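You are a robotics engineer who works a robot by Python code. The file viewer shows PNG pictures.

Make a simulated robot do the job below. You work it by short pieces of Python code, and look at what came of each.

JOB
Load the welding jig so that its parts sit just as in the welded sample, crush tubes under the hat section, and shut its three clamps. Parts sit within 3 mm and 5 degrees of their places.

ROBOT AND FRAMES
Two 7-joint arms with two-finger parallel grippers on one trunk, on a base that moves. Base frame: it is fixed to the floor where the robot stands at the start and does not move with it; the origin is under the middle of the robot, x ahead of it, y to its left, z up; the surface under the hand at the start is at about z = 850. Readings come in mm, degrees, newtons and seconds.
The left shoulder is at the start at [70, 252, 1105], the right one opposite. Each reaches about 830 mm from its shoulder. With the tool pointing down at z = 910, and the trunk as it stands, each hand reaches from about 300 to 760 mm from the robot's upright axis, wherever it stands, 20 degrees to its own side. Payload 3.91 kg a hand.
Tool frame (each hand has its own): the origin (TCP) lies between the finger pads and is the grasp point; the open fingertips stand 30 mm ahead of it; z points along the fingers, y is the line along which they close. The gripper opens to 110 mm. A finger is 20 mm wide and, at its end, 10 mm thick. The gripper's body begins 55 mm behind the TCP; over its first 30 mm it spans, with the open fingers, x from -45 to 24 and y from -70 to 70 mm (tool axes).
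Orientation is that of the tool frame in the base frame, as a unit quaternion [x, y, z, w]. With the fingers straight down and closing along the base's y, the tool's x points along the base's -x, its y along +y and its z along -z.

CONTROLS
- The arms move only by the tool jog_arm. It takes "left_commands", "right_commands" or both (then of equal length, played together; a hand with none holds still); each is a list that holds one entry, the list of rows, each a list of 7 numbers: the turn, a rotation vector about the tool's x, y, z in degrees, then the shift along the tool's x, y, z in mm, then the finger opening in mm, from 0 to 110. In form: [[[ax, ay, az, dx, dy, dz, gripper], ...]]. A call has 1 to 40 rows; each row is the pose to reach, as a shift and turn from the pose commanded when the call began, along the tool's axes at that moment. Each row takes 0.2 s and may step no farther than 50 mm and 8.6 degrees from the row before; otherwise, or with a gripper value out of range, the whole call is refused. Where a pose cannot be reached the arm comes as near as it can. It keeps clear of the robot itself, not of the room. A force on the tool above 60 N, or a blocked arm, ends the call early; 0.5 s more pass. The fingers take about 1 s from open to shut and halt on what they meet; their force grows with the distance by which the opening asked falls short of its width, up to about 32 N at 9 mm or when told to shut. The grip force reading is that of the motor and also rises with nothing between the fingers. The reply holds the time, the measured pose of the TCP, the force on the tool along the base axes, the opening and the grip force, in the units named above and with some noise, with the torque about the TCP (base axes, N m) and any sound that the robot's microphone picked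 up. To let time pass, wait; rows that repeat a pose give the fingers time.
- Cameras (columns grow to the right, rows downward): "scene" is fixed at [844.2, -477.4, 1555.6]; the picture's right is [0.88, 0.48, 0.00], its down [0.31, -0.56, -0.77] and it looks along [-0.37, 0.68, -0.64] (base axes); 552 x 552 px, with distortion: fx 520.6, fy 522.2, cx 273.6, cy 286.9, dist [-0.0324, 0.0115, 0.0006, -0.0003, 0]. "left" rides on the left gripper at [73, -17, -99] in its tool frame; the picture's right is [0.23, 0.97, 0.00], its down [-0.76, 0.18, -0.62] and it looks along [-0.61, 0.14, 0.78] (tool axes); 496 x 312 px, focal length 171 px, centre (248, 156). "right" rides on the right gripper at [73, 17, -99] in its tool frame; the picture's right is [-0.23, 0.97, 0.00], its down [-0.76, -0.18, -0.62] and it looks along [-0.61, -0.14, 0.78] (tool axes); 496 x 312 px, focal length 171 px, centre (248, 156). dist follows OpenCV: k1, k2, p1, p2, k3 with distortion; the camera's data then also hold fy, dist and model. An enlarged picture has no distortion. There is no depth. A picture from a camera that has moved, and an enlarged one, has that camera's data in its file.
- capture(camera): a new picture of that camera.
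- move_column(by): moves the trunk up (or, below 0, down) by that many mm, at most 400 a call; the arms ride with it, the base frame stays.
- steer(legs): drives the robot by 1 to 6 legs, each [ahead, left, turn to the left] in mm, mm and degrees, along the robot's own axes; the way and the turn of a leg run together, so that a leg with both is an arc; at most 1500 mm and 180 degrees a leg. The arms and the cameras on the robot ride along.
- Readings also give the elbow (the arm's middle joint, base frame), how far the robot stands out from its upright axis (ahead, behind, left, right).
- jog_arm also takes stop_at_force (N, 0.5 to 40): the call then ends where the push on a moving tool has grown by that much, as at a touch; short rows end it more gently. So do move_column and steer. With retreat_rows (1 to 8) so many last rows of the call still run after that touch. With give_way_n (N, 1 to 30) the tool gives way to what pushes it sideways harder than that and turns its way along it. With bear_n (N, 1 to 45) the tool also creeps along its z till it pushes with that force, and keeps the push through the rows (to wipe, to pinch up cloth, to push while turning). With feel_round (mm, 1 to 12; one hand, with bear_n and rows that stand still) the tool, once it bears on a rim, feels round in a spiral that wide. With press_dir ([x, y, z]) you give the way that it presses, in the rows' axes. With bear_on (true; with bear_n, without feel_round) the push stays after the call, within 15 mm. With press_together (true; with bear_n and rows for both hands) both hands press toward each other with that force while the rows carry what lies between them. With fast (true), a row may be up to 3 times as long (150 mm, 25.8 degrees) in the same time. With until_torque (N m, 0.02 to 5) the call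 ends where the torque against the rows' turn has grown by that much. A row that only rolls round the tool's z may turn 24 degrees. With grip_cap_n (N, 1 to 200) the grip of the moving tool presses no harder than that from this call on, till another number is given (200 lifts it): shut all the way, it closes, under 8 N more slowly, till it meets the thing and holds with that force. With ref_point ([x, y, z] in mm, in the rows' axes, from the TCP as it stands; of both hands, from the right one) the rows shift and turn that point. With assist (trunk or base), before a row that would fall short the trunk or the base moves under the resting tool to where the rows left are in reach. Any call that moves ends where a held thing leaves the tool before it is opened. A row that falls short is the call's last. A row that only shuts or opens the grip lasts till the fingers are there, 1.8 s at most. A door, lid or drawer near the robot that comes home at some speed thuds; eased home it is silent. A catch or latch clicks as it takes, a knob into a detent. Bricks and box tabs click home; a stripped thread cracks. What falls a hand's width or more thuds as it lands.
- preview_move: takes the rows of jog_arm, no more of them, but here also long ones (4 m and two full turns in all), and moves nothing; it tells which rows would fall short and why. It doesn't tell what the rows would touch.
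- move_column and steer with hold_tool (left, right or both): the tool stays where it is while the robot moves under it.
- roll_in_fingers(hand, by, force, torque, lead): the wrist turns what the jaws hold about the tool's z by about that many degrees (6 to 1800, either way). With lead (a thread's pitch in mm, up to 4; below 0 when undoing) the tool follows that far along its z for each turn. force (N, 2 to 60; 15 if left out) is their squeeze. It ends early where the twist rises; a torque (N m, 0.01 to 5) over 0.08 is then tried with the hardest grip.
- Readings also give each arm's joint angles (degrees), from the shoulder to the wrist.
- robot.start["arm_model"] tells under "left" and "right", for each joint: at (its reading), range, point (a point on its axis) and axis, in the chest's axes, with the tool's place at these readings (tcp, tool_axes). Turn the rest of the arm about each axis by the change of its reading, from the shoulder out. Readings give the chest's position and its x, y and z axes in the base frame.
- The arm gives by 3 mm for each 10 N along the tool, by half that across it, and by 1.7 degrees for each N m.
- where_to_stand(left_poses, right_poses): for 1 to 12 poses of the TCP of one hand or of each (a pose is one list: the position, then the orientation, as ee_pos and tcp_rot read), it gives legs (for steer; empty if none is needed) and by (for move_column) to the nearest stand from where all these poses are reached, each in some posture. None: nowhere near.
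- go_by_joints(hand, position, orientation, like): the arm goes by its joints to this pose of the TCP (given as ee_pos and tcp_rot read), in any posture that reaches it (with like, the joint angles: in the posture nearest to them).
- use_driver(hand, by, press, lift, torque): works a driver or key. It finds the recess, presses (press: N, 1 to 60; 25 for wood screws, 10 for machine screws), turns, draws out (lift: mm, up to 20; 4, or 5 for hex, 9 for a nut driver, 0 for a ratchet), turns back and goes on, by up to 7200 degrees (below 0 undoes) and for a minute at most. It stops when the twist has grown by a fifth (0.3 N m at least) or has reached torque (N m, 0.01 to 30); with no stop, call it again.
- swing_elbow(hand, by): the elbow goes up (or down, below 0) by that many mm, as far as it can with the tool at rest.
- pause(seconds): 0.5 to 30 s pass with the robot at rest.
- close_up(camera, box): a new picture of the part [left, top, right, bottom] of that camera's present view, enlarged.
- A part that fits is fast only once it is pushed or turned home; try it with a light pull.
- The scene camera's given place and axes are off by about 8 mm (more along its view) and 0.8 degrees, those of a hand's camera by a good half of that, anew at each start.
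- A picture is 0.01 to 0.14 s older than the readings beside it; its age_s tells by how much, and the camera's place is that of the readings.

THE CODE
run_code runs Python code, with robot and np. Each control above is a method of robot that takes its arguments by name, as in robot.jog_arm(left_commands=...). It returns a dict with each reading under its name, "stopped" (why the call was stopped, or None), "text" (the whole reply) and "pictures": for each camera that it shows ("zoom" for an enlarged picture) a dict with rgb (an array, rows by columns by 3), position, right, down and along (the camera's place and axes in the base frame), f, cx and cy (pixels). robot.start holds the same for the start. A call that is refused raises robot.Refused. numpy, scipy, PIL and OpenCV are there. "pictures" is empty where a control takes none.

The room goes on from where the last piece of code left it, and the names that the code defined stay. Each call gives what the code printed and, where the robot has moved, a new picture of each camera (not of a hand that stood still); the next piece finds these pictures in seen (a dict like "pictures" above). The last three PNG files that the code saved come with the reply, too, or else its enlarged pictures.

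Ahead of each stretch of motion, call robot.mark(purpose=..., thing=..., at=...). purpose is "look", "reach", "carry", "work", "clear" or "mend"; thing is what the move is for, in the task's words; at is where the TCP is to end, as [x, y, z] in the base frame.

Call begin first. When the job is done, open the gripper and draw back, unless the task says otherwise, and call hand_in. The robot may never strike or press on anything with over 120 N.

Request:
begin()

```text
The code runs in /workdir/runs/start0.
time_s: 0.0
left_ee_pos: [335.0, 273.5, 1144.1]
left_tcp_rot: [-0.001, 1.0, 0.0, 0.0]
left_contact_force: [1.0, -0.1, 0.6]
left_ft_torque: [-0.01, 0.02, 0.03]
left_opening: 110.0
left_finger_force: 0.0
left_joint angles: [141.1, 60.4, -67.9, 125.0, -54.9, 115.2, -105.1]
left_elbow: [242.3, 528.8, 1184.3]
right_ee_pos: [431.1, -22.8, 1153.2]
right_tcp_rot: [0.0, 1.0, 0.0, 0.0]
right_contact_force: [-0.4, -0.5, 0.1]
right_ft_torque: [-0.02, -0.01, -0.05]
right_opening: 110.0
right_finger_force: 0.2
right_joint angles: [135.7, 12.5, -68.1, 91.6, -71.7, 114.0, -93.8]
right_elbow: [383.4, -295.8, 1209.7]
trunk travel left (down, up): [-370.0, 144.0]
robot x, y, heading: [-1.3, 1.5, 0.1]
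stands out: [482.0, 301.0, 599.0, 366.0]
chest position: [52.5, -0.8, 1115.1]
chest axes: [[0.8716, 0.0, -0.4903], [0.0, 1.0, 0.0], [0.4903, 0.0, 0.8716]]
at 0 s; pictures: scene, right, left
```

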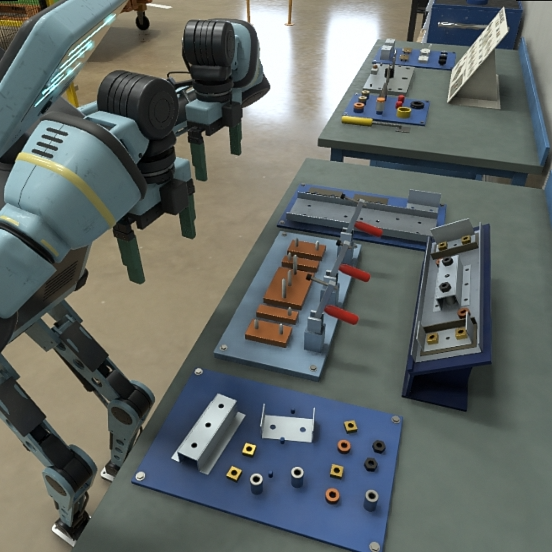

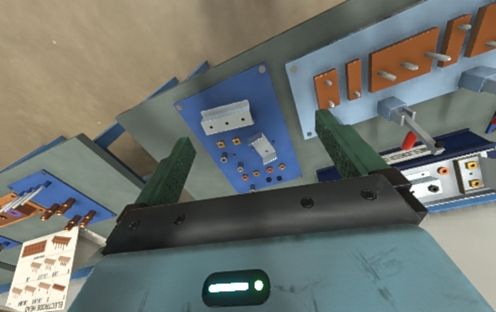

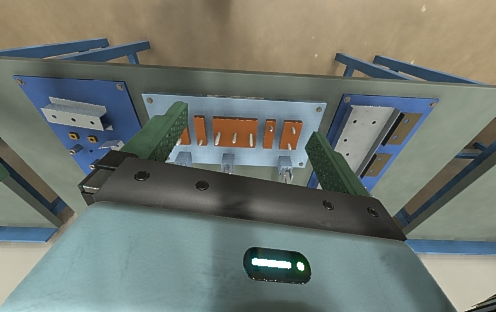

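```python
from PIL import Image
import cv2, json
print(robot.start.keys())
print(robot.start['arm_model'])
for k,p in robot.start['pictures'].items():
    print(k,{a:(b if a!='rgb' else b.shape) for a,b in p.items()})
Z={}
def zoom(cam,box,name):
    r=robot.close_up(camera=cam,box=list(box))
    p=r['pictures']['zoom']; Z[name]=p
    Image.fromarray(p['rgb']).save(name+'.png')
    print(name,{a:(b if a!='rgb' else b.shape) for a,b in p.items()})
    return p
zoom('scene',[380,205,520,385],'s_sample')
zoom('scene',[205,215,385,395],'s_jig')
zoom('scene',[270,165,460,265],'s_tray2')
```

```text
dict_keys(['stopped', 'text', 'time_s', 'left_ee_pos', 'left_tcp_rot', 'left_contact_force', 'left_ft_torque', 'left_opening', 'left_finger_force', 'left_joint angles', 'left_elbow', 'right_ee_pos', 'right_tcp_rot', 'right_contact_force', 'right_ft_torque', 'right_opening', 'right_finger_force', 'right_joint angles', 'right_elbow', 'trunk travel left (down, up)', 'robot x, y, heading', 'stands out', 'chest position', 'chest axes', 'pictures', 'arm_model'])
{'left': {'at': [141.07, 60.37, -67.93, 124.95, -54.86, 115.16, -105.08], 'range': [[-66.0, 170.0], [-23.0, 147.0], [-147.0, 147.0], [2.0, 144.0], [-164.0, 164.0], [-115.0, 115.0], [-172.0, 172.0]], 'point': [[20.0, 182.0, 0.0], [20.0, 252.0, 0.0], [51.0, 338.8, 38.4], [129.8, 527.5, 153.9], [140.9, 455.2, 226.0], [140.3, 272.7, 327.7], [167.3, 272.7, 279.8]], 'axis': [[0.0, -1.0, 0.0], [-0.778, 0.0, 0.6283], [-0.3106, -0.8693, -0.3846], [0.9262, -0.1857, -0.3282], [0.0026, 0.8735, -0.4868], [0.8415, 0.2611, 0.473], [-0.4901, 0.0005, 0.8716]], 'slides': [False, False, False, False, False, False, False], 'tcp': [233.4, 272.6, 162.1], 'tool_axes': [[-0.8716, -0.001, -0.4901], [-0.0006, 1.0, -0.0009], [0.4901, -0.0005, -0.8716]]},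 'right': {'at': [135.69, 12.5, -68.13, 91.61, -71.74, 113.99, -93.84], 'range': [[-66.0, 170.0], [-23.0, 147.0], [-147.0, 147.0], [2.0, 144.0], [-164.0, 164.0], [-115.0, 115.0], [-172.0, 172.0]], 'point': [[20.0, -182.0, 0.0], [20.0, -252.0, 0.0], [88.1, -273.6, 69.8], [243.2, -296.9, 244.6], [249.2, -213.0, 303.7], [218.8, -22.5, 383.9], [245.8, -22.5, 336.0]], 'axis': [[0.0, -1.0, 0.0], [0.7156, 0.0, -0.6985], [0.6819, -0.2164, 0.6986], [-0.7204, -0.3637, 0.5905], [-0.1454, 0.9118, 0.3841], [-0.8697, 0.0673, -0.489], [0.4901, -0.0005, -0.8717]], 'slides': [False, False, False, False, False, False, False], 'tcp': [312.0, -22.6, 218.3], 'tool_axes': [[-0.8717, 0.0004, -0.4901], [0.0006, 1.0, -0.0003], [0.4901, -0.0005, -0.8717]]}}
scene {'position': array([ 844.2, -477.4, 1555.6]), 'right': array([0.876 , 0.4823, 0.    ]), 'down': array([ 0.3072, -0.558 , -0.7709]), 'along': array([-0.3718,  0.6753, -0.6369]), 'f': 520.6, 'cx': 273.6, 'cy': 286.9, 'fy': 522.2, 'dist': array([-0.0324,  0.0115,  0.0006, -0.0003,  0.    ]), 'model': 'radial', 'age_s': 0.083, 'rgb': (552, 552, 3)}
right {'position': array([ 358.8,   -5.6, 1252.6]), 'right': array([ 2.281e-01,  9.737e-01, -6.000e-04]), 'down': array([ 0.761 , -0.178 ,  0.6239]), 'along': array([ 0.6073, -0.1428, -0.7815]), 'f': 171.0, 'cx': 248.0, 'cy': 156.0, 'age_s': 0.099, 'rgb': (312, 496, 3)}
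left {'position': array([ 263.3,  255.9, 1242.1]), 'right': array([-2.293e-01,  9.733e-01, -9.000e-04]), 'down': array([0.7627, 0.1802, 0.6211]), 'along': array([ 0.6047,  0.1418, -0.7837]), 'f': 171.0, 'cx': 248.0, 'cy': 156.0, 'age_s': 0.099, 'rgb': (312, 496, 3)}
s_sample {'position': array([ 844.2, -477.4, 1555.6]), 'right': array([0.876 , 0.4823, 0.    ]), 'down': array([ 0.3072, -0.558 , -0.7709]), 'along': array([-0.3718,  0.6753, -0.6369]), 'f': 1589.2, 'cx': -265.9, 'cy': 251.3, 'age_s': 0.083, 'rgb': (552, 552, 3)}
s_jig {'position': array([ 844.2, -477.4, 1555.6]), 'right': array([0.876 , 0.4823, 0.    ]), 'down': array([ 0.3072, -0.558 , -0.7709]), 'along': array([-0.3718,  0.6753, -0.6369]), 'f': 1593.0, 'cx': 210.0, 'cy': 220.6, 'age_s': 0.083, 'rgb': (552, 552, 3)}
s_tray2 {'position': array([ 844.2, -477.4, 1555.6]), 'right': array([0.876 , 0.4823, 0.    ]), 'down': array([ 0.3072, -0.558 , -0.7709]), 'along': array([-0.3718,  0.6753, -0.6369]), 'f': 1502.9, 'cx': 10.4, 'cy': 484.0, 'age_s': 0.083, 'rgb': (552, 552, 3)}
at 0 s; pictures: s_sample.png, s_jig.png, s_tray2.png
```

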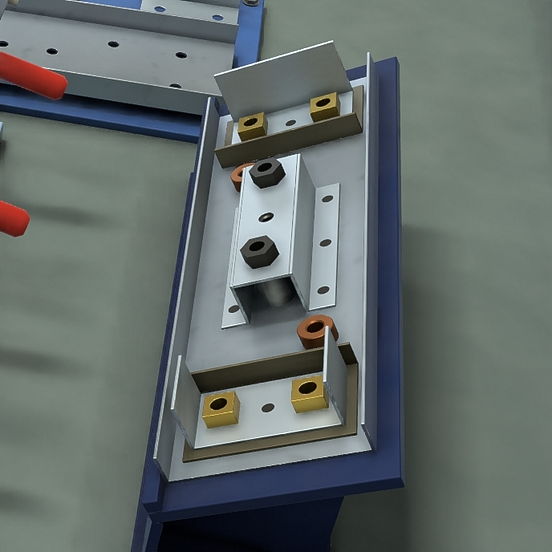

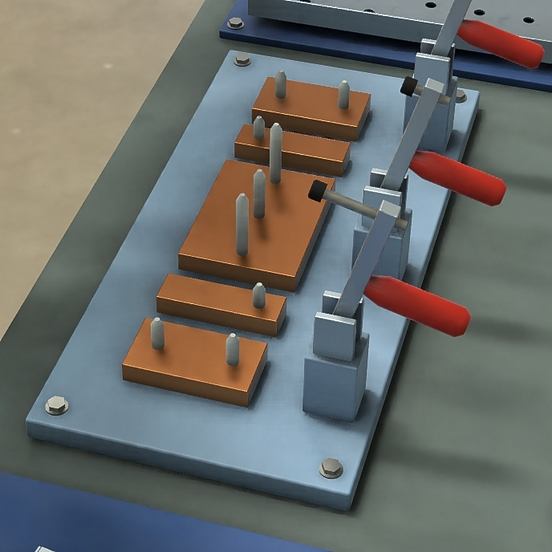

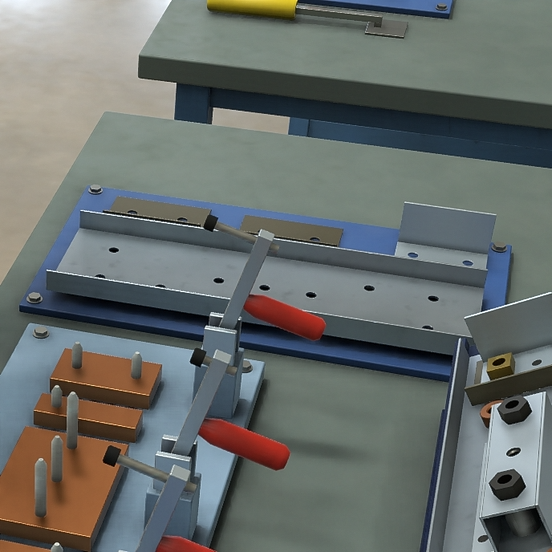

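```python
zoom('scene',[150,360,410,552],'s_tray1')
zoom('scene',[410,280,502,372],'s_sample_near')
zoom('scene',[410,208,502,300],'s_sample_far')
```

```text
s_tray1 {'position': array([ 844.2, -477.4, 1555.6]), 'right': array([0.876 , 0.4823, 0.    ]), 'down': array([ 0.3072, -0.558 , -0.7709]), 'along': array([-0.3718,  0.6753, -0.6369]), 'f': 1095.9, 'cx': 262.1, 'cy': -59.6, 'age_s': 0.083, 'rgb': (552, 552, 3)}
s_sample_near {'position': array([ 844.2, -477.4, 1555.6]), 'right': array([0.876 , 0.4823, 0.    ]), 'down': array([ 0.3072, -0.558 , -0.7709]), 'along': array([-0.3718,  0.6753, -0.6369]), 'f': 3082.1, 'cx': -809.6, 'cy': 44.2, 'age_s': 0.083, 'rgb': (552, 552, 3)}
s_sample_far {'position': array([ 844.2, -477.4, 1555.6]), 'right': array([0.876 , 0.4823, 0.    ]), 'down': array([ 0.3072, -0.558 , -0.7709]), 'along': array([-0.3718,  0.6753, -0.6369]), 'f': 3079.3, 'cx': -808.8, 'cy': 471.7, 'age_s': 0.083, 'rgb': (552, 552, 3)}
at 0 s; pictures: s_tray1.png, s_sample_near.png, s_sample_far.png
```

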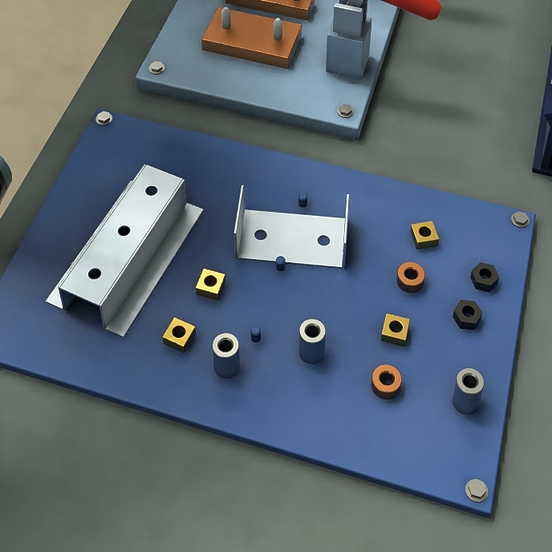

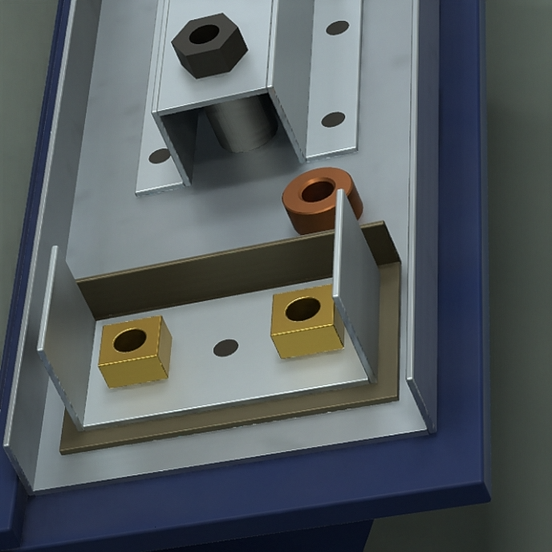

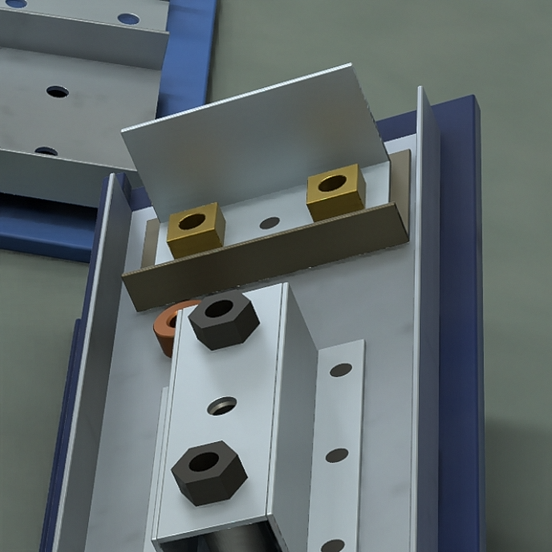

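```python
zoom('left',[310,80,450,200],'l_tray2')
zoom('left',[135,80,335,190],'l_jig')
zoom('right',[370,130,496,225],'r_sample')
```

```text
l_tray2 {'position': array([ 263.3,  255.9, 1242.1]), 'right': array([-2.293e-01,  9.733e-01, -9.000e-04]), 'down': array([0.7627, 0.1802, 0.6211]), 'along': array([ 0.6047,  0.1418, -0.7837]), 'f': 444.7, 'cx': -95.2, 'cy': 197.6, 'age_s': 0.099, 'rgb': (312, 496, 3)}
l_jig {'position': array([ 263.3,  255.9, 1242.1]), 'right': array([-2.293e-01,  9.733e-01, -9.000e-04]), 'down': array([0.7627, 0.1802, 0.6211]), 'along': array([ 0.6047,  0.1418, -0.7837]), 'f': 424.2, 'cx': 280.2, 'cy': 208.1, 'age_s': 0.099, 'rgb': (312, 496, 3)}
r_sample {'position': array([ 358.8,   -5.6, 1252.6]), 'right': array([ 2.281e-01,  9.737e-01, -6.000e-04]), 'down': array([ 0.761 , -0.178 ,  0.6239]), 'along': array([ 0.6073, -0.1428, -0.7815]), 'f': 561.7, 'cx': -318.5, 'cy': 85.4, 'age_s': 0.099, 'rgb': (312, 496, 3)}
at 0 s; pictures: l_tray2.png, l_jig.png, r_sample.png
```

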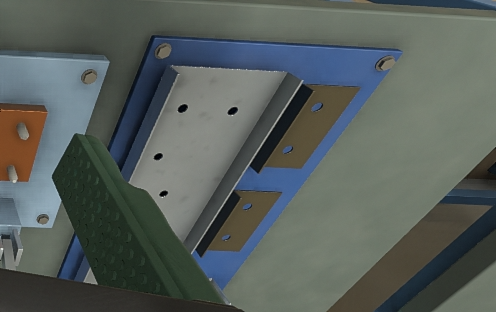

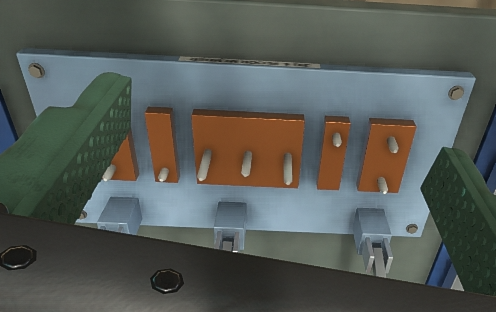

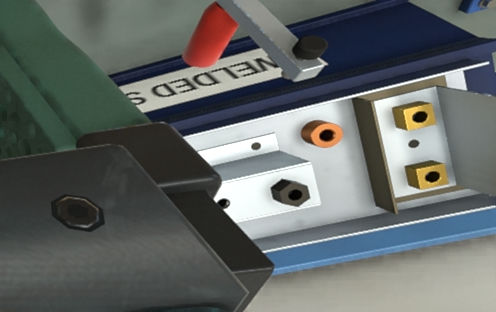

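```python
zoom('right',[180,80,310,200],'r_tray1')
zoom('right',[290,0,496,160],'r_jig')
zoom('left',[10,70,150,180],'l_tray1')
```

```text
r_tray1 {'position': array([ 358.8,   -5.6, 1252.6]), 'right': array([ 2.281e-01,  9.737e-01, -6.000e-04]), 'down': array([ 0.761 , -0.178 ,  0.6239]), 'along': array([ 0.6073, -0.1428, -0.7815]), 'f': 444.7, 'cx': 255.8, 'cy': 197.6, 'age_s': 0.099, 'rgb': (312, 496, 3)}
r_jig {'position': array([ 358.8,   -5.6, 1252.6]), 'right': array([ 2.281e-01,  9.737e-01, -6.000e-04]), 'down': array([ 0.761 , -0.178 ,  0.6239]), 'along': array([ 0.6073, -0.1428, -0.7815]), 'f': 333.5, 'cx': 12.4, 'cy': 304.2, 'age_s': 0.099, 'rgb': (312, 496, 3)}
l_tray1 {'position': array([ 263.3,  255.9, 1242.1]), 'right': array([-2.293e-01,  9.733e-01, -9.000e-04]), 'down': array([0.7627, 0.1802, 0.6211]), 'along': array([ 0.6047,  0.1418, -0.7837]), 'f': 485.1, 'cx': 703.4, 'cy': 243.9, 'age_s': 0.099, 'rgb': (312, 496, 3)}
at 0 s; pictures: r_tray1.png, r_jig.png, l_tray1.png
```

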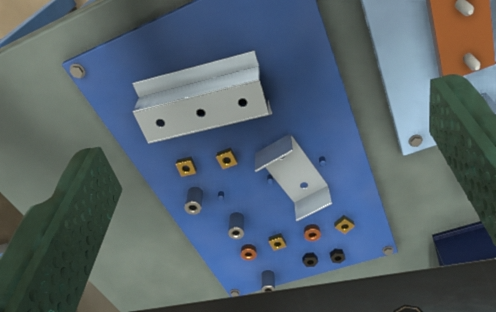

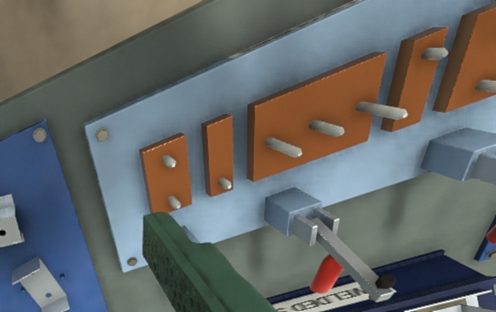

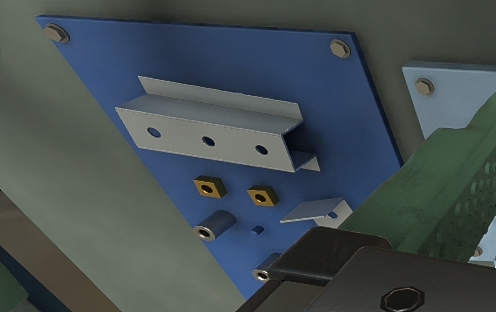

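```python
from scipy.spatial.transform import Rotation as Rot
from PIL import ImageDraw
import time, pickle
LAST=dict(robot.start)
def pose(h,r=None):
    r=r or LAST
    return np.array(r[h+'_ee_pos'],float), Rot.from_quat(r[h+'_tcp_rot']).as_matrix()
M={}
def mosaic(cam,box,name,k=6):
    W,H=(552,552) if cam=='scene' else (496,312)
    f0,cx0,cy0=(520.6,273.6,286.9) if cam=='scene' else (171,248,156)
    l,t,r,b=box
    tw,th=W/k,H/k
    nx=max(1,int(np.ceil((r-l-tw)/(tw*0.93)))+1); ny=max(1,int(np.ceil((b-t-th)/(th*0.93)))+1)
    f=f0*k; cx=(cx0-l)*k; cy=(cy0-t)*k
    ow,oh=int((r-l)*k),int((b-t)*k)
    acc=np.zeros((oh,ow,3),np.float32); wt=np.zeros((oh,ow),np.float32)
    P=[];RR=[];TP=[];TR=[]
    for x in (np.linspace(l,r-tw,nx) if nx>1 else [min(max(0,(l+r-tw)/2),W-tw)]):
        for y in (np.linspace(t,b-th,ny) if ny>1 else [min(max(0,(t+b-th)/2),H-th)]):
            rep=robot.close_up(camera=cam,box=[int(round(x)),int(round(y)),int(min(W,round(x+tw))),int(min(H,round(y+th)))])
            p=rep['pictures']['zoom']
            s=f/p['f']
            A=np.array([[s,0,(cx-0.5)-s*(p['cx']-0.5)],[0,s,(cy-0.5)-s*(p['cy']-0.5)]])
            m=np.zeros((H,W),np.float32); m[2:-2,2:-2]=1
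            acc+=cv2.warpAffine(p['rgb'].astype(np.float32)*m[...,None],A,(ow,oh),flags=cv2.INTER_LINEAR)
            wt+=cv2.warpAffine(m,A,(ow,oh),flags=cv2.INTER_LINEAR)
            P.append(p['position']);RR.append(np.array([p['right'],p['down'],p['along']]).T)
            if cam!='scene' and cam+'_ee_pos' in rep:
                TP.append(rep[cam+'_ee_pos']);TR.append(rep[cam+'_tcp_rot'])
    img=(acc/np.maximum(wt,1e-3)[...,None]).clip(0,255).astype(np.uint8)
    d=dict(rgb=img,f=f,cx=cx,cy=cy,cam=cam,pos=np.mean(P,0),R=Rot.from_matrix(np.array(RR)).mean().as_matrix(),n=len(P),sd=np.std(P,0))
    if TP: d['tp']=np.mean(TP,0); d['tR']=Rot.from_quat(TR).mean().as_matrix()
    M[name]=d
    return d,rep
t=time.time()
d,rep=mosaic('scene',[90,100,520,552],'S0'); print(time.time()-t,d['n'],rep.keys(),rep['text'])
d,rep=mosaic('left',[0,55,460,215],'L0'); print(time.time()-t,d['n'],d['sd'],d['pos'])
d,rep=mosaic('right',[130,0,496,220],'R0'); print(time.time()-t,d['n'],d['sd'],d['pos'])
for k in ['S0','L0','R0']:
    im=Image.fromarray(M[k]['rgb']); print(im.size); im.resize((im.size[0]//2,im.size[1]//2),Image.LANCZOS).save(k+'.png')
```

```text
31.634944200515747 30 dict_keys(['stopped', 'text', '5.85 times; it has an f, cx and cy of its own', 'pictures']) 5.85 times; it has an f, cx and cy of its own
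43.11610722541809 24 [1.13686838e-13 5.68434189e-14 4.54747351e-13] [ 263.3  255.9 1242.1]
55.129249572753906 25 [5.68434189e-14 1.77635684e-15 4.54747351e-13] [ 358.8   -5.6 1252.6]
(2580, 2712)
(2760, 960)
(2196, 1320)
at 0 s; pictures: S0.png, L0.png, R0.png
```

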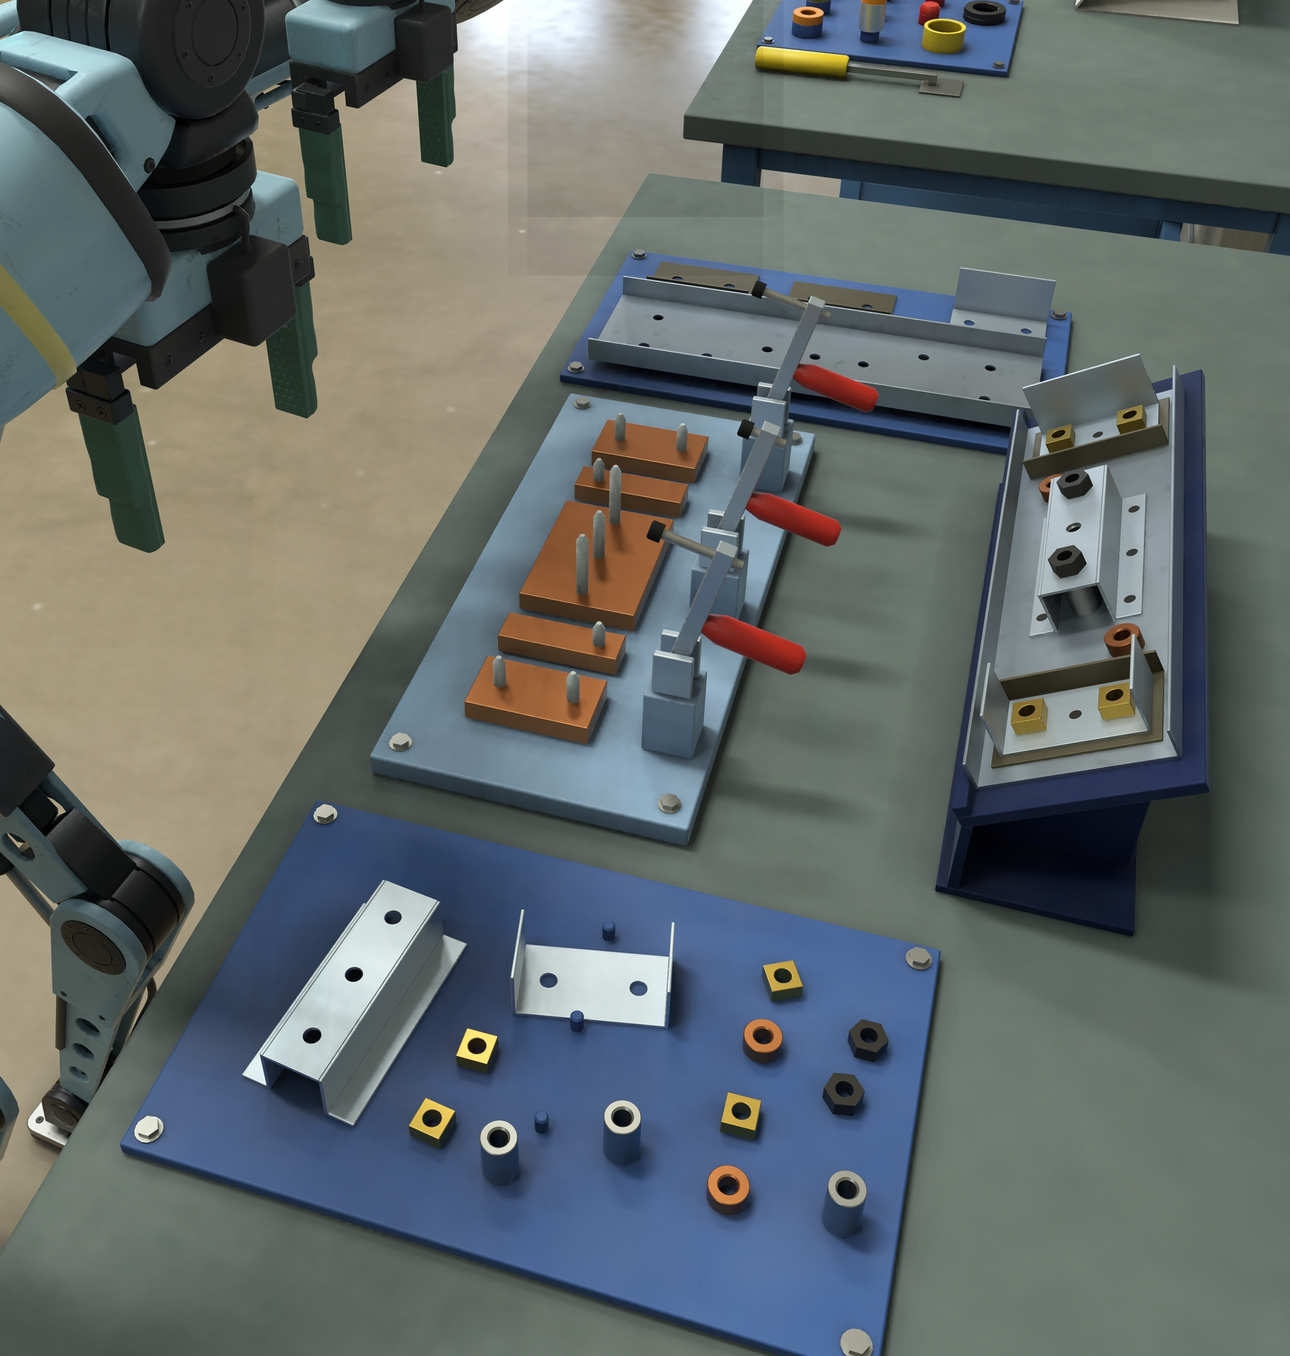

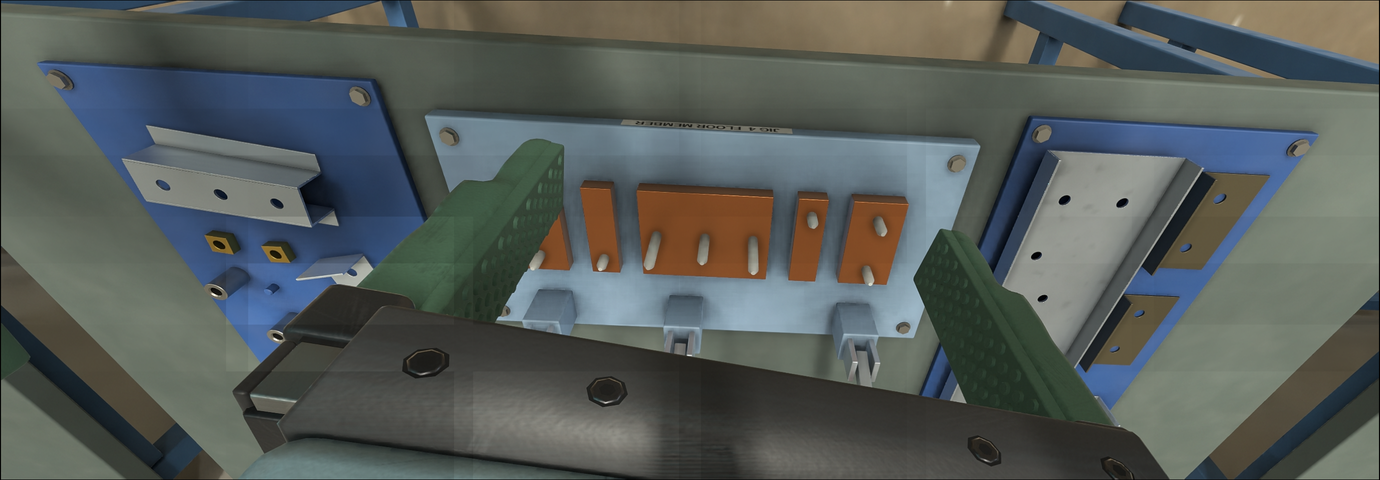

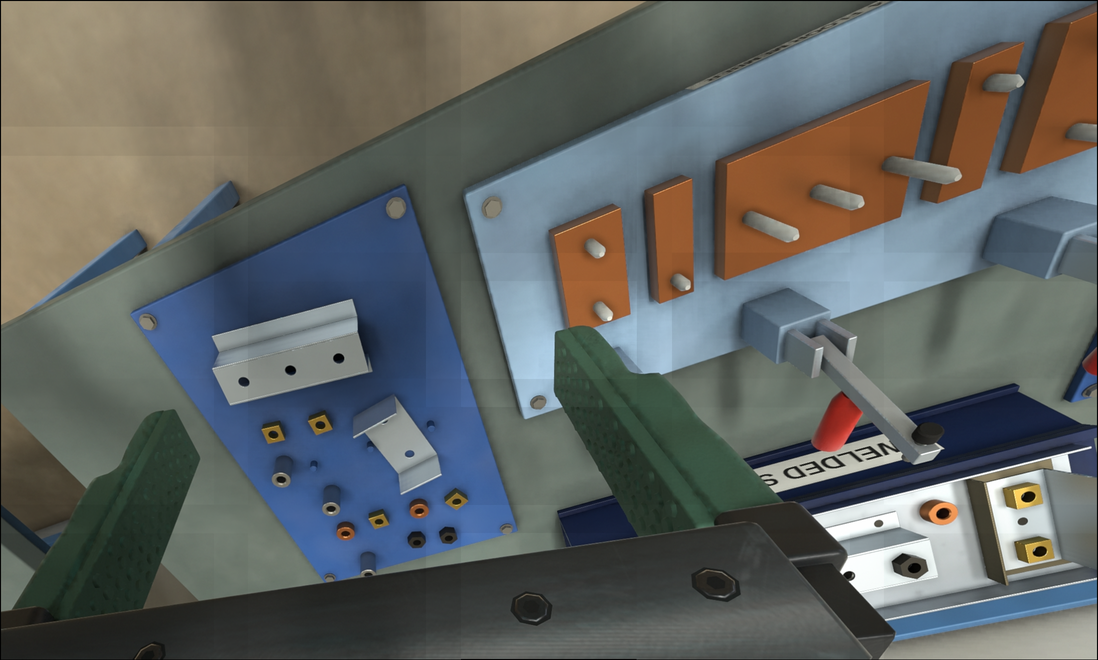

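```python
def patches(view,pts,fn,h=32,k=4,cols=5):
    im=Image.fromarray(M[view]['rgb'])
    n=len(pts); rows=(n+cols-1)//cols; S=2*h*k
    out=Image.new('RGB',(cols*(S+4),rows*(S+4)),'white')
    for i,(nm,(u,v)) in enumerate(pts.items()):
        c=im.transform((S,S),Image.EXTENT,(u-h,v-h,u+h,v+h),Image.BICUBIC)
        a=np.asarray(c).astype(float); a=255*(a/255)**0.75; c=Image.fromarray(a.astype(np.uint8))
        dr=ImageDraw.Draw(c)
        for t in range(-h//5*5,h+1,5):
            L=3 if t%10==0 else 1
            dr.line([S/2+t*k,S/2-L,S/2+t*k,S/2+L],fill=(255,0,0)); dr.line([S/2-L,S/2+t*k,S/2+L,S/2+t*k],fill=(255,0,0))
        dr.text((2,2),f'{nm} {u:.0f},{v:.0f}',fill=(255,255,0))
        out.paste(c,((i%cols)*(S+4),(i//cols)*(S+4)))
    out.save(fn)
def crop(view,box,fn,k=2,step=50,ov=None,gamma=0.8,grid=True):
    im=Image.fromarray(M[view]['rgb']); l,t,r,b=box
    c=im.transform((int((r-l)*k),int((b-t)*k)),Image.EXTENT,box,Image.BICUBIC)
    a=np.asarray(c).astype(float); a=255*(a/255)**gamma; c=Image.fromarray(a.astype(np.uint8))
    dr=ImageDraw.Draw(c)
    if grid:
      for x in range(int(np.ceil(l/step)*step),int(r),step):
        dr.text(((x-l)*k+2,0),str(x),fill=(255,255,0))
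        for y in range(int(np.ceil(t/step)*step),int(b),step):
            X,Y=(x-l)*k,(y-t)*k; dr.line([X-2,Y,X+2,Y],fill=(255,255,0)); dr.line([X,Y-2,X,Y+2],fill=(255,255,0))
      for y in range(int(np.ceil(t/step)*step),int(b),step): dr.text((0,(y-t)*k+2),str(y),fill=(255,255,0))
    if ov is not None:
        for poly in ov:
            q=(np.atleast_2d(poly)-[l,t])*k-0.5
            if len(q)==1: dr.line([q[0,0]-4,q[0,1],q[0,0]+4,q[0,1]],fill=(255,0,255)); dr.line([q[0,0],q[0,1]-4,q[0,0],q[0,1]+4],fill=(255,0,255))
            else: dr.line([tuple(np.round(z)) for z in q],fill=(255,0,255))
    c.save(fn)
OBS={}
OBS['S0']={k:(2*v[0],2*v[1]) for k,v in dict(T1a=(324,813),T1b=(148,1128),T1c=(919,957),T1d=(856,1341),Ja=(400,741),Jb=(670,801),Jc=(582,402),Jd=(795,437),T2a=(575,366),T2b=(639,253),T2c=(1059,314),
 H1=(393,917),H2=(354,974),H3=(312,1035),N1=(477,1046),N2=(432,1118),N3=(783,975),N4=(741,1111),C1=(499,1138),C2=(622,1117),C3=(847,1188),R1=(763,1036),R2=(728,1185),X1=(868,1034),X2=(844,1088),U1=(548,980),U2=(638,988),K1=(658,317),K4=(767,349),D1a=(678,279)).items()}
OBS['L0']={k:(2*v[0],2*v[1]) for k,v in dict(T1a=(358,97),T1b=(58,81),Ja=(448,137),Jc=(957,163),Jd=(903,328),T2a=(1043,133),T2b=(1300,148),H1=(277,203),H2=(220,194),H3=(163,185),N1=(274,253),N2=(217,244),C1=(215,291),C2=(276,336),U1=(352,272),K1=(1122,202),D1a=(1219,198)).items()}
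OBS['R0']={k:(2*v[0],2*v[1]) for k,v in dict(T1a=(395,208),T1b=(147,322),Ja=(492,207),Jb=(538,402),T1c=(506,529),H1=(338,358),H2=(290,370),H3=(244,382),N1=(319,425),N2=(273,434),N3=(456,500),N4=(379,520),C1=(281,479),C2=(331,509),R1=(419,511),R2=(345,533),X1=(448,536),X2=(416,541),U2=(409,453)).items()}
patches('S0',OBS['S0'],'a.png',h=30,k=4,cols=6);patches('L0',OBS['L0'],'b.png',h=30,cols=6);patches('R0',OBS['R0'],'c.png',h=30,cols=6)
```

```text
at 0 s; pictures: a.png, b.png, c.png
```

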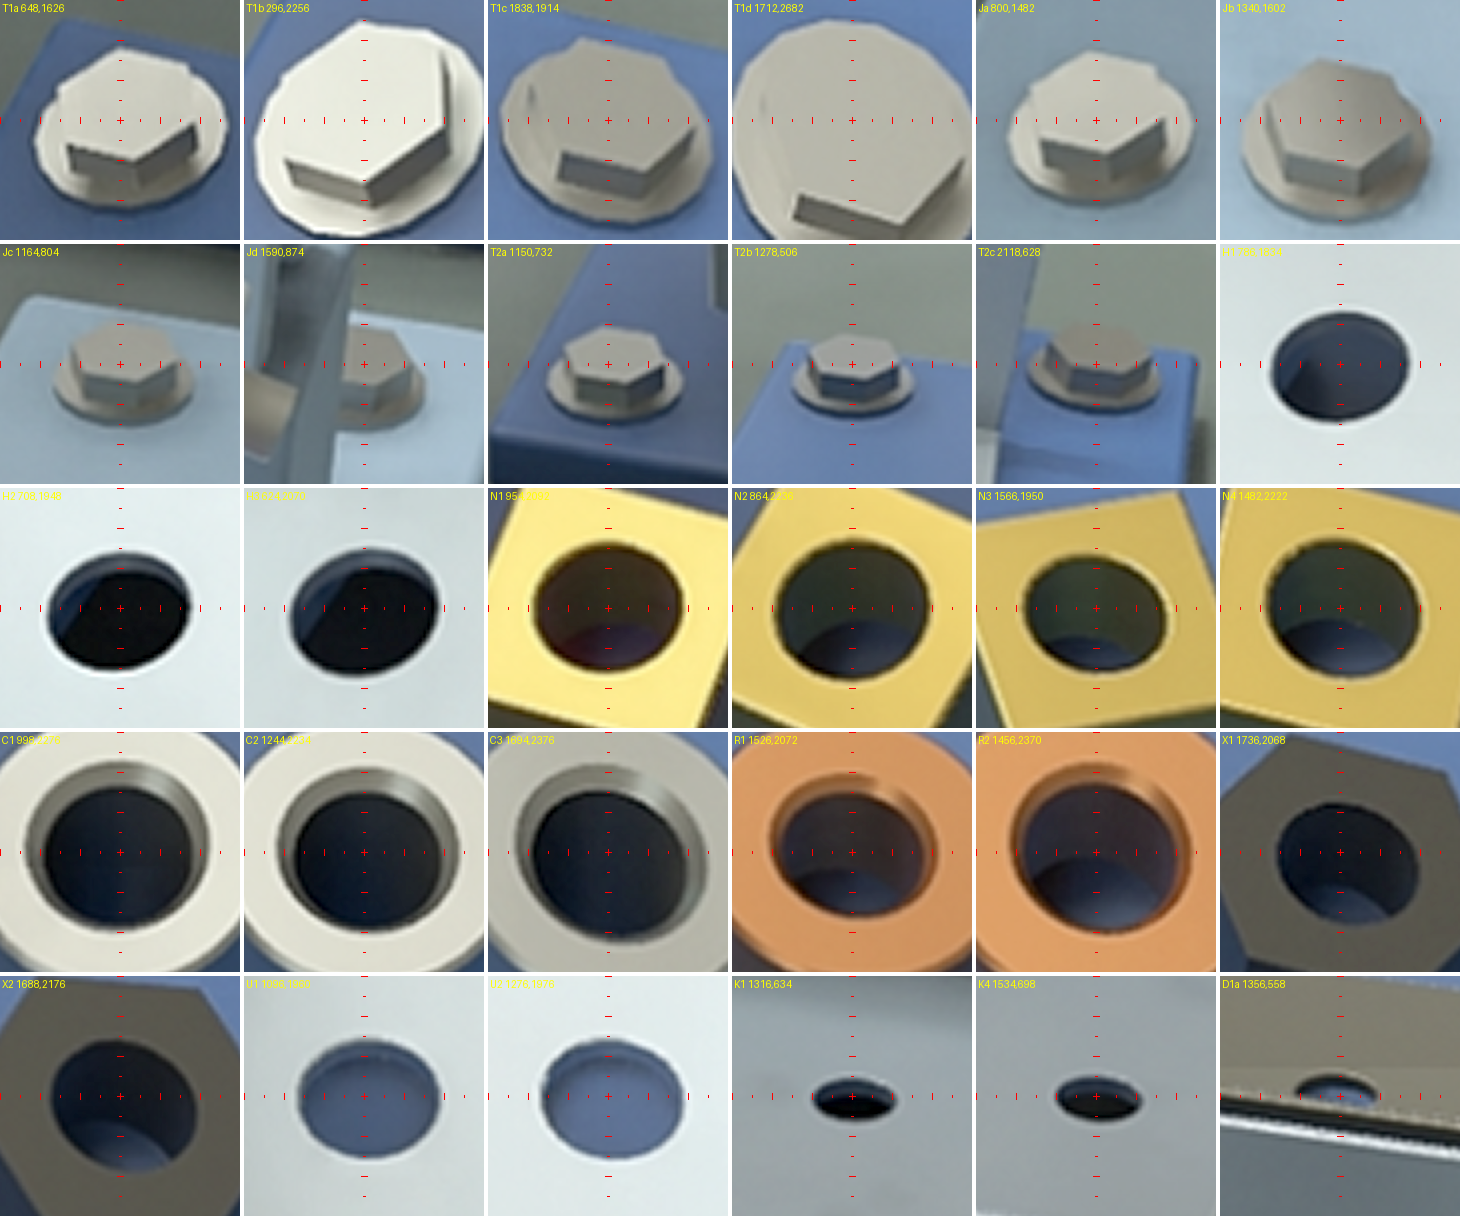

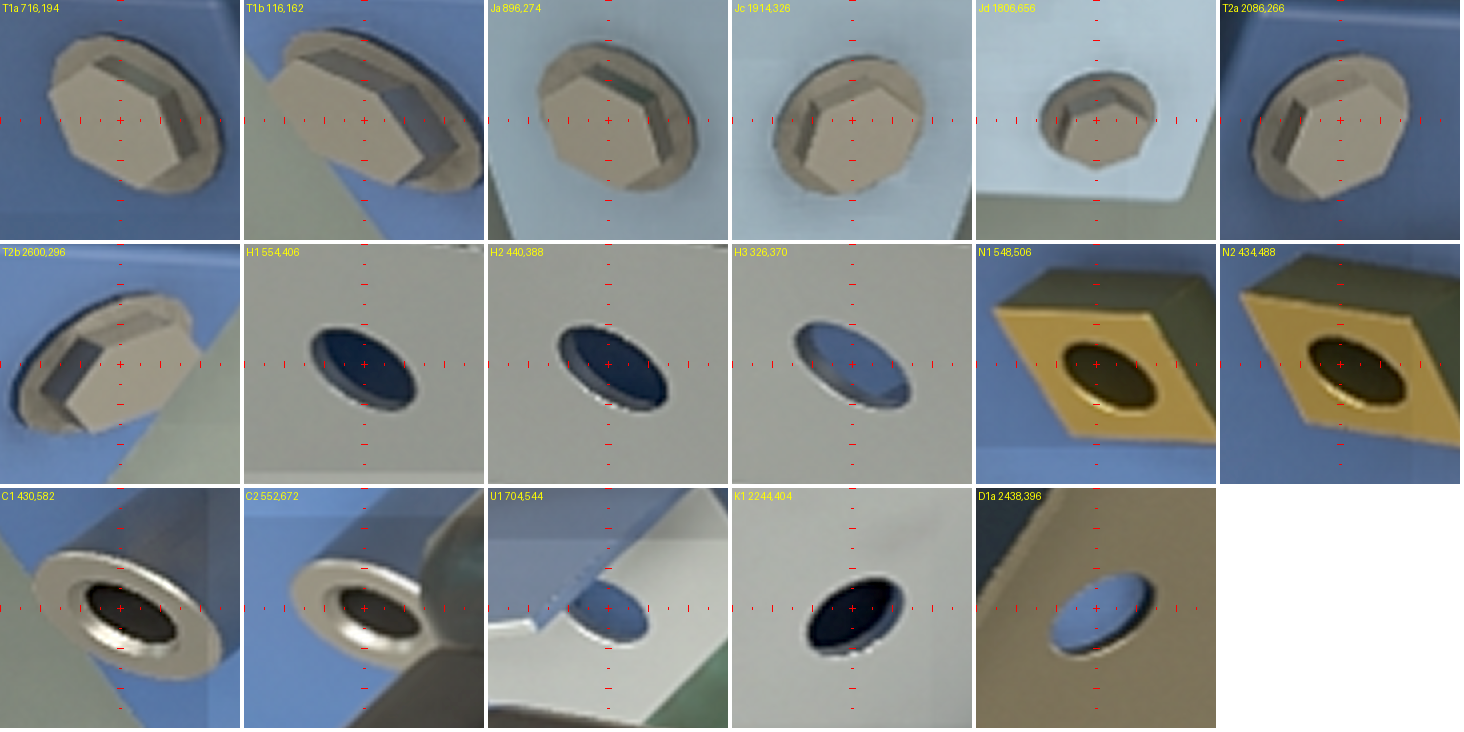

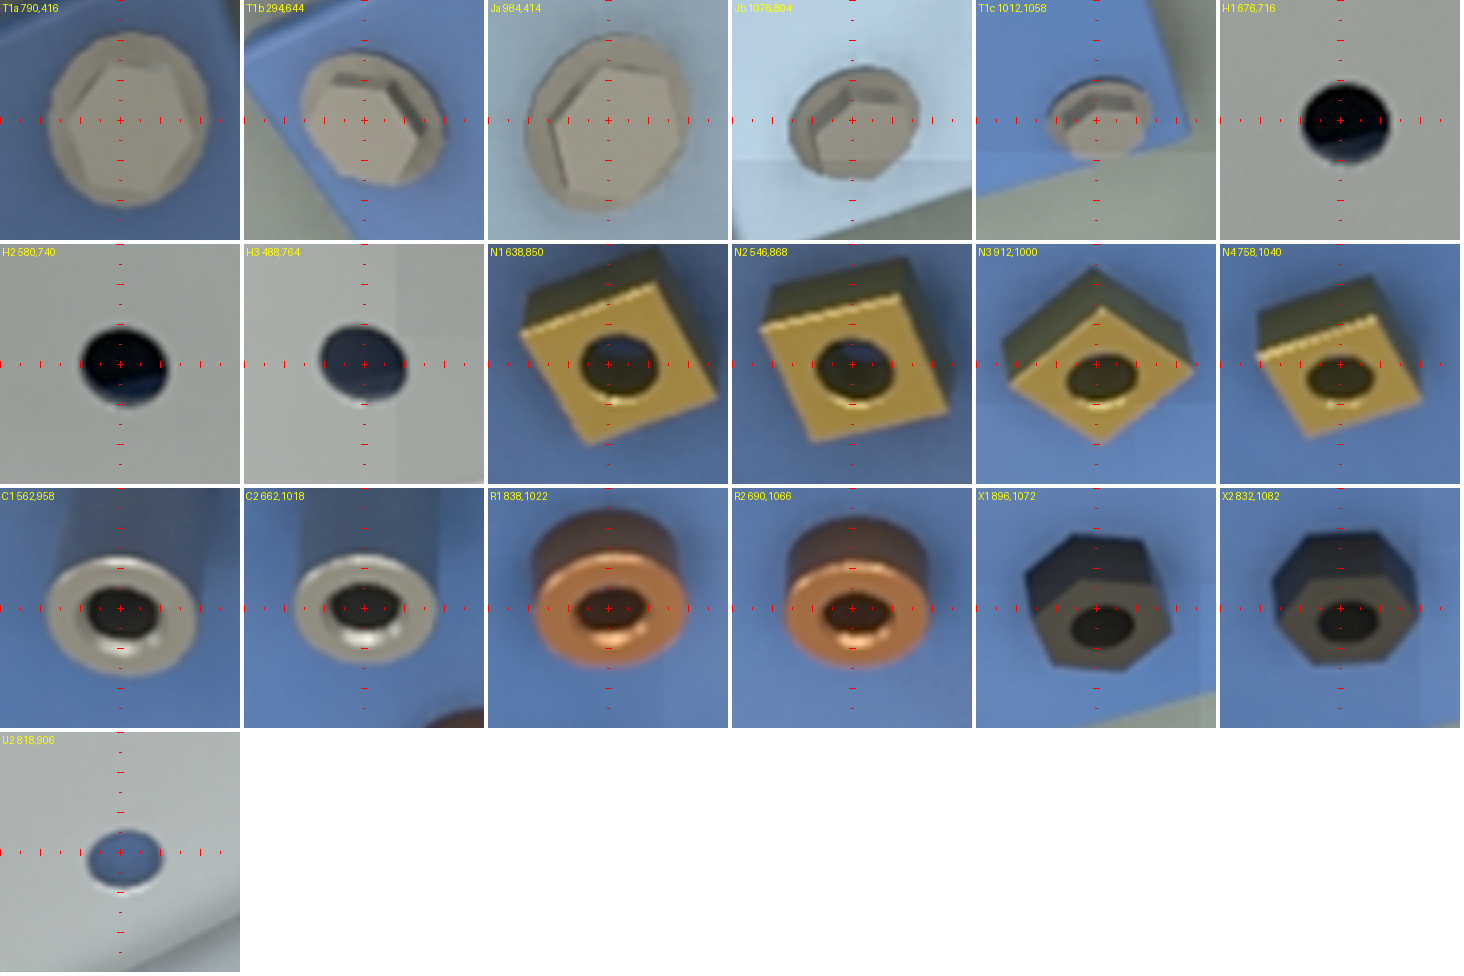

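```python
def adj(view,**kw):
    for k,d in kw.items(): OBS[view][k]=(OBS[view][k][0]+d[0],OBS[view][k][1]+d[1])
adj('S0',T1a=(1.9,-4),T1b=(.1,-4.7),T1c=(1.3,-3.9),T1d=(2.6,.5),Ja=(.75,-4.4),Jb=(-.4,-1.6),Jc=(.8,-3.1),Jd=(-.7,-1.8),T2a=(1.8,-2.2),T2b=(.3,-2.2),T2c=(1,-3.7),H1=(0,.7),H2=(-.2,.9),H3=(0,1),N1=(0,-.3),N2=(.2,.2),N3=(0,1.2),N4=(1,-.2),C1=(-.8,-1.2),C2=(.8,-.5),C3=(.8,.2),R1=(.2,-1.7),R2=(1,-1),X1=(2,2.5),X2=(1,2),U1=(1.2,.5),U2=(1,.8),K1=(.8,1),K4=(.8,.8),D1a=(-1,-.5))
adj('L0',T1a=(-1,1.7),T1b=(-4.4,.4),Ja=(-1.4,3),Jc=(2.6,5.2),Jd=(2.2,4),T2a=(1.6,5.1),T2b=(3.2,3.2),H1=(-.2,1.5),H2=(1.2,1.2),H3=(.2,.3),N1=(3,3.5),N2=(4,2.3),C1=(1.8,1.8),C2=(3,1.8),U1=(-.3,.8),K1=(1,2),D1a=(1.8,1.8))
adj('R0',T1a=(2.7,2),T1b=(-.1,3.5),Ja=(2.5,2.8),Jb=(2.5,4.8),T1c=(2,3.9),H1=(1.5,1),H2=(1.2,.8),H3=(-.2,-.2),N1=(2.8,.7),N2=(.8,1.6),N3=(1.5,3.6),N4=(0,3.7),C1=(.5,2),C2=(.3,.3),R1=(.5,.5),R2=(1.2,1.7),X1=(1.5,4.7),X2=(2,3.5),U2=(1.2,2))
for v,h in (('L0','left'),('R0','right')):
    p,R=pose(h); d=M[v]
    print(h,R.T@(d['pos']-p),'\n',R.T@d['R'])
def projraw(d,P):
    q=(np.atleast_2d(P)-d['pos'])@d['R']
    return np.c_[d['cx']+d['f']*q[:,0]/q[:,2],d['cy']+d['f']*q[:,1]/q[:,2]]
def fingerwire(op):
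    W=[]
    for s in (-1,1):
        a,b=s*op/2,s*(op/2+10)
        W.append(np.array([[-10,a,30],[10,a,30],[10,b,30],[-10,b,30],[-10,a,30]]))
        for x in (-10,10):
            for y in (a,b): W.append(np.array([[x,y,30],[x,y,-30]]))
    return W
p,R=pose('left'); crop('L0',(700,230,2300,900),'a.png',k=1,step=100,ov=[projraw(M['L0'],p+w@R.T) for w in fingerwire(110)])
p2,R2=pose('right'); crop('R0',(0,600,1700,1320),'b.png',k=1,step=100,ov=[projraw(M['R0'],p2+w@R2.T) for w in fingerwire(110)])
crop('S0',(100,100,1000,1150),'c.png',k=1.3,step=100,ov=[projraw(M['S0'],p2+w@R2.T) for w in fingerwire(110)]+[projraw(M['S0'],p+w@R.T) for w in fingerwire(110)])
```

```text
left [ 71.73505656 -17.45656494 -98.        ] 
 [[ 2.27361906e-01 -7.63071682e-01 -6.05002621e-01]
 [ 9.73809954e-01  1.78706739e-01  1.40563416e-01]
 [ 8.58083317e-04 -6.21116342e-01  7.83717905e-01]]
right [ 72.3  17.2 -99.4] 
 [[-2.28142817e-01 -7.60992289e-01 -6.07323300e-01]
 [ 9.73627502e-01 -1.77942313e-01 -1.42779625e-01]
 [ 5.85680912e-04 -6.23880813e-01  7.81519282e-01]]
at 0 s; pictures: a.png, b.png, c.png
```

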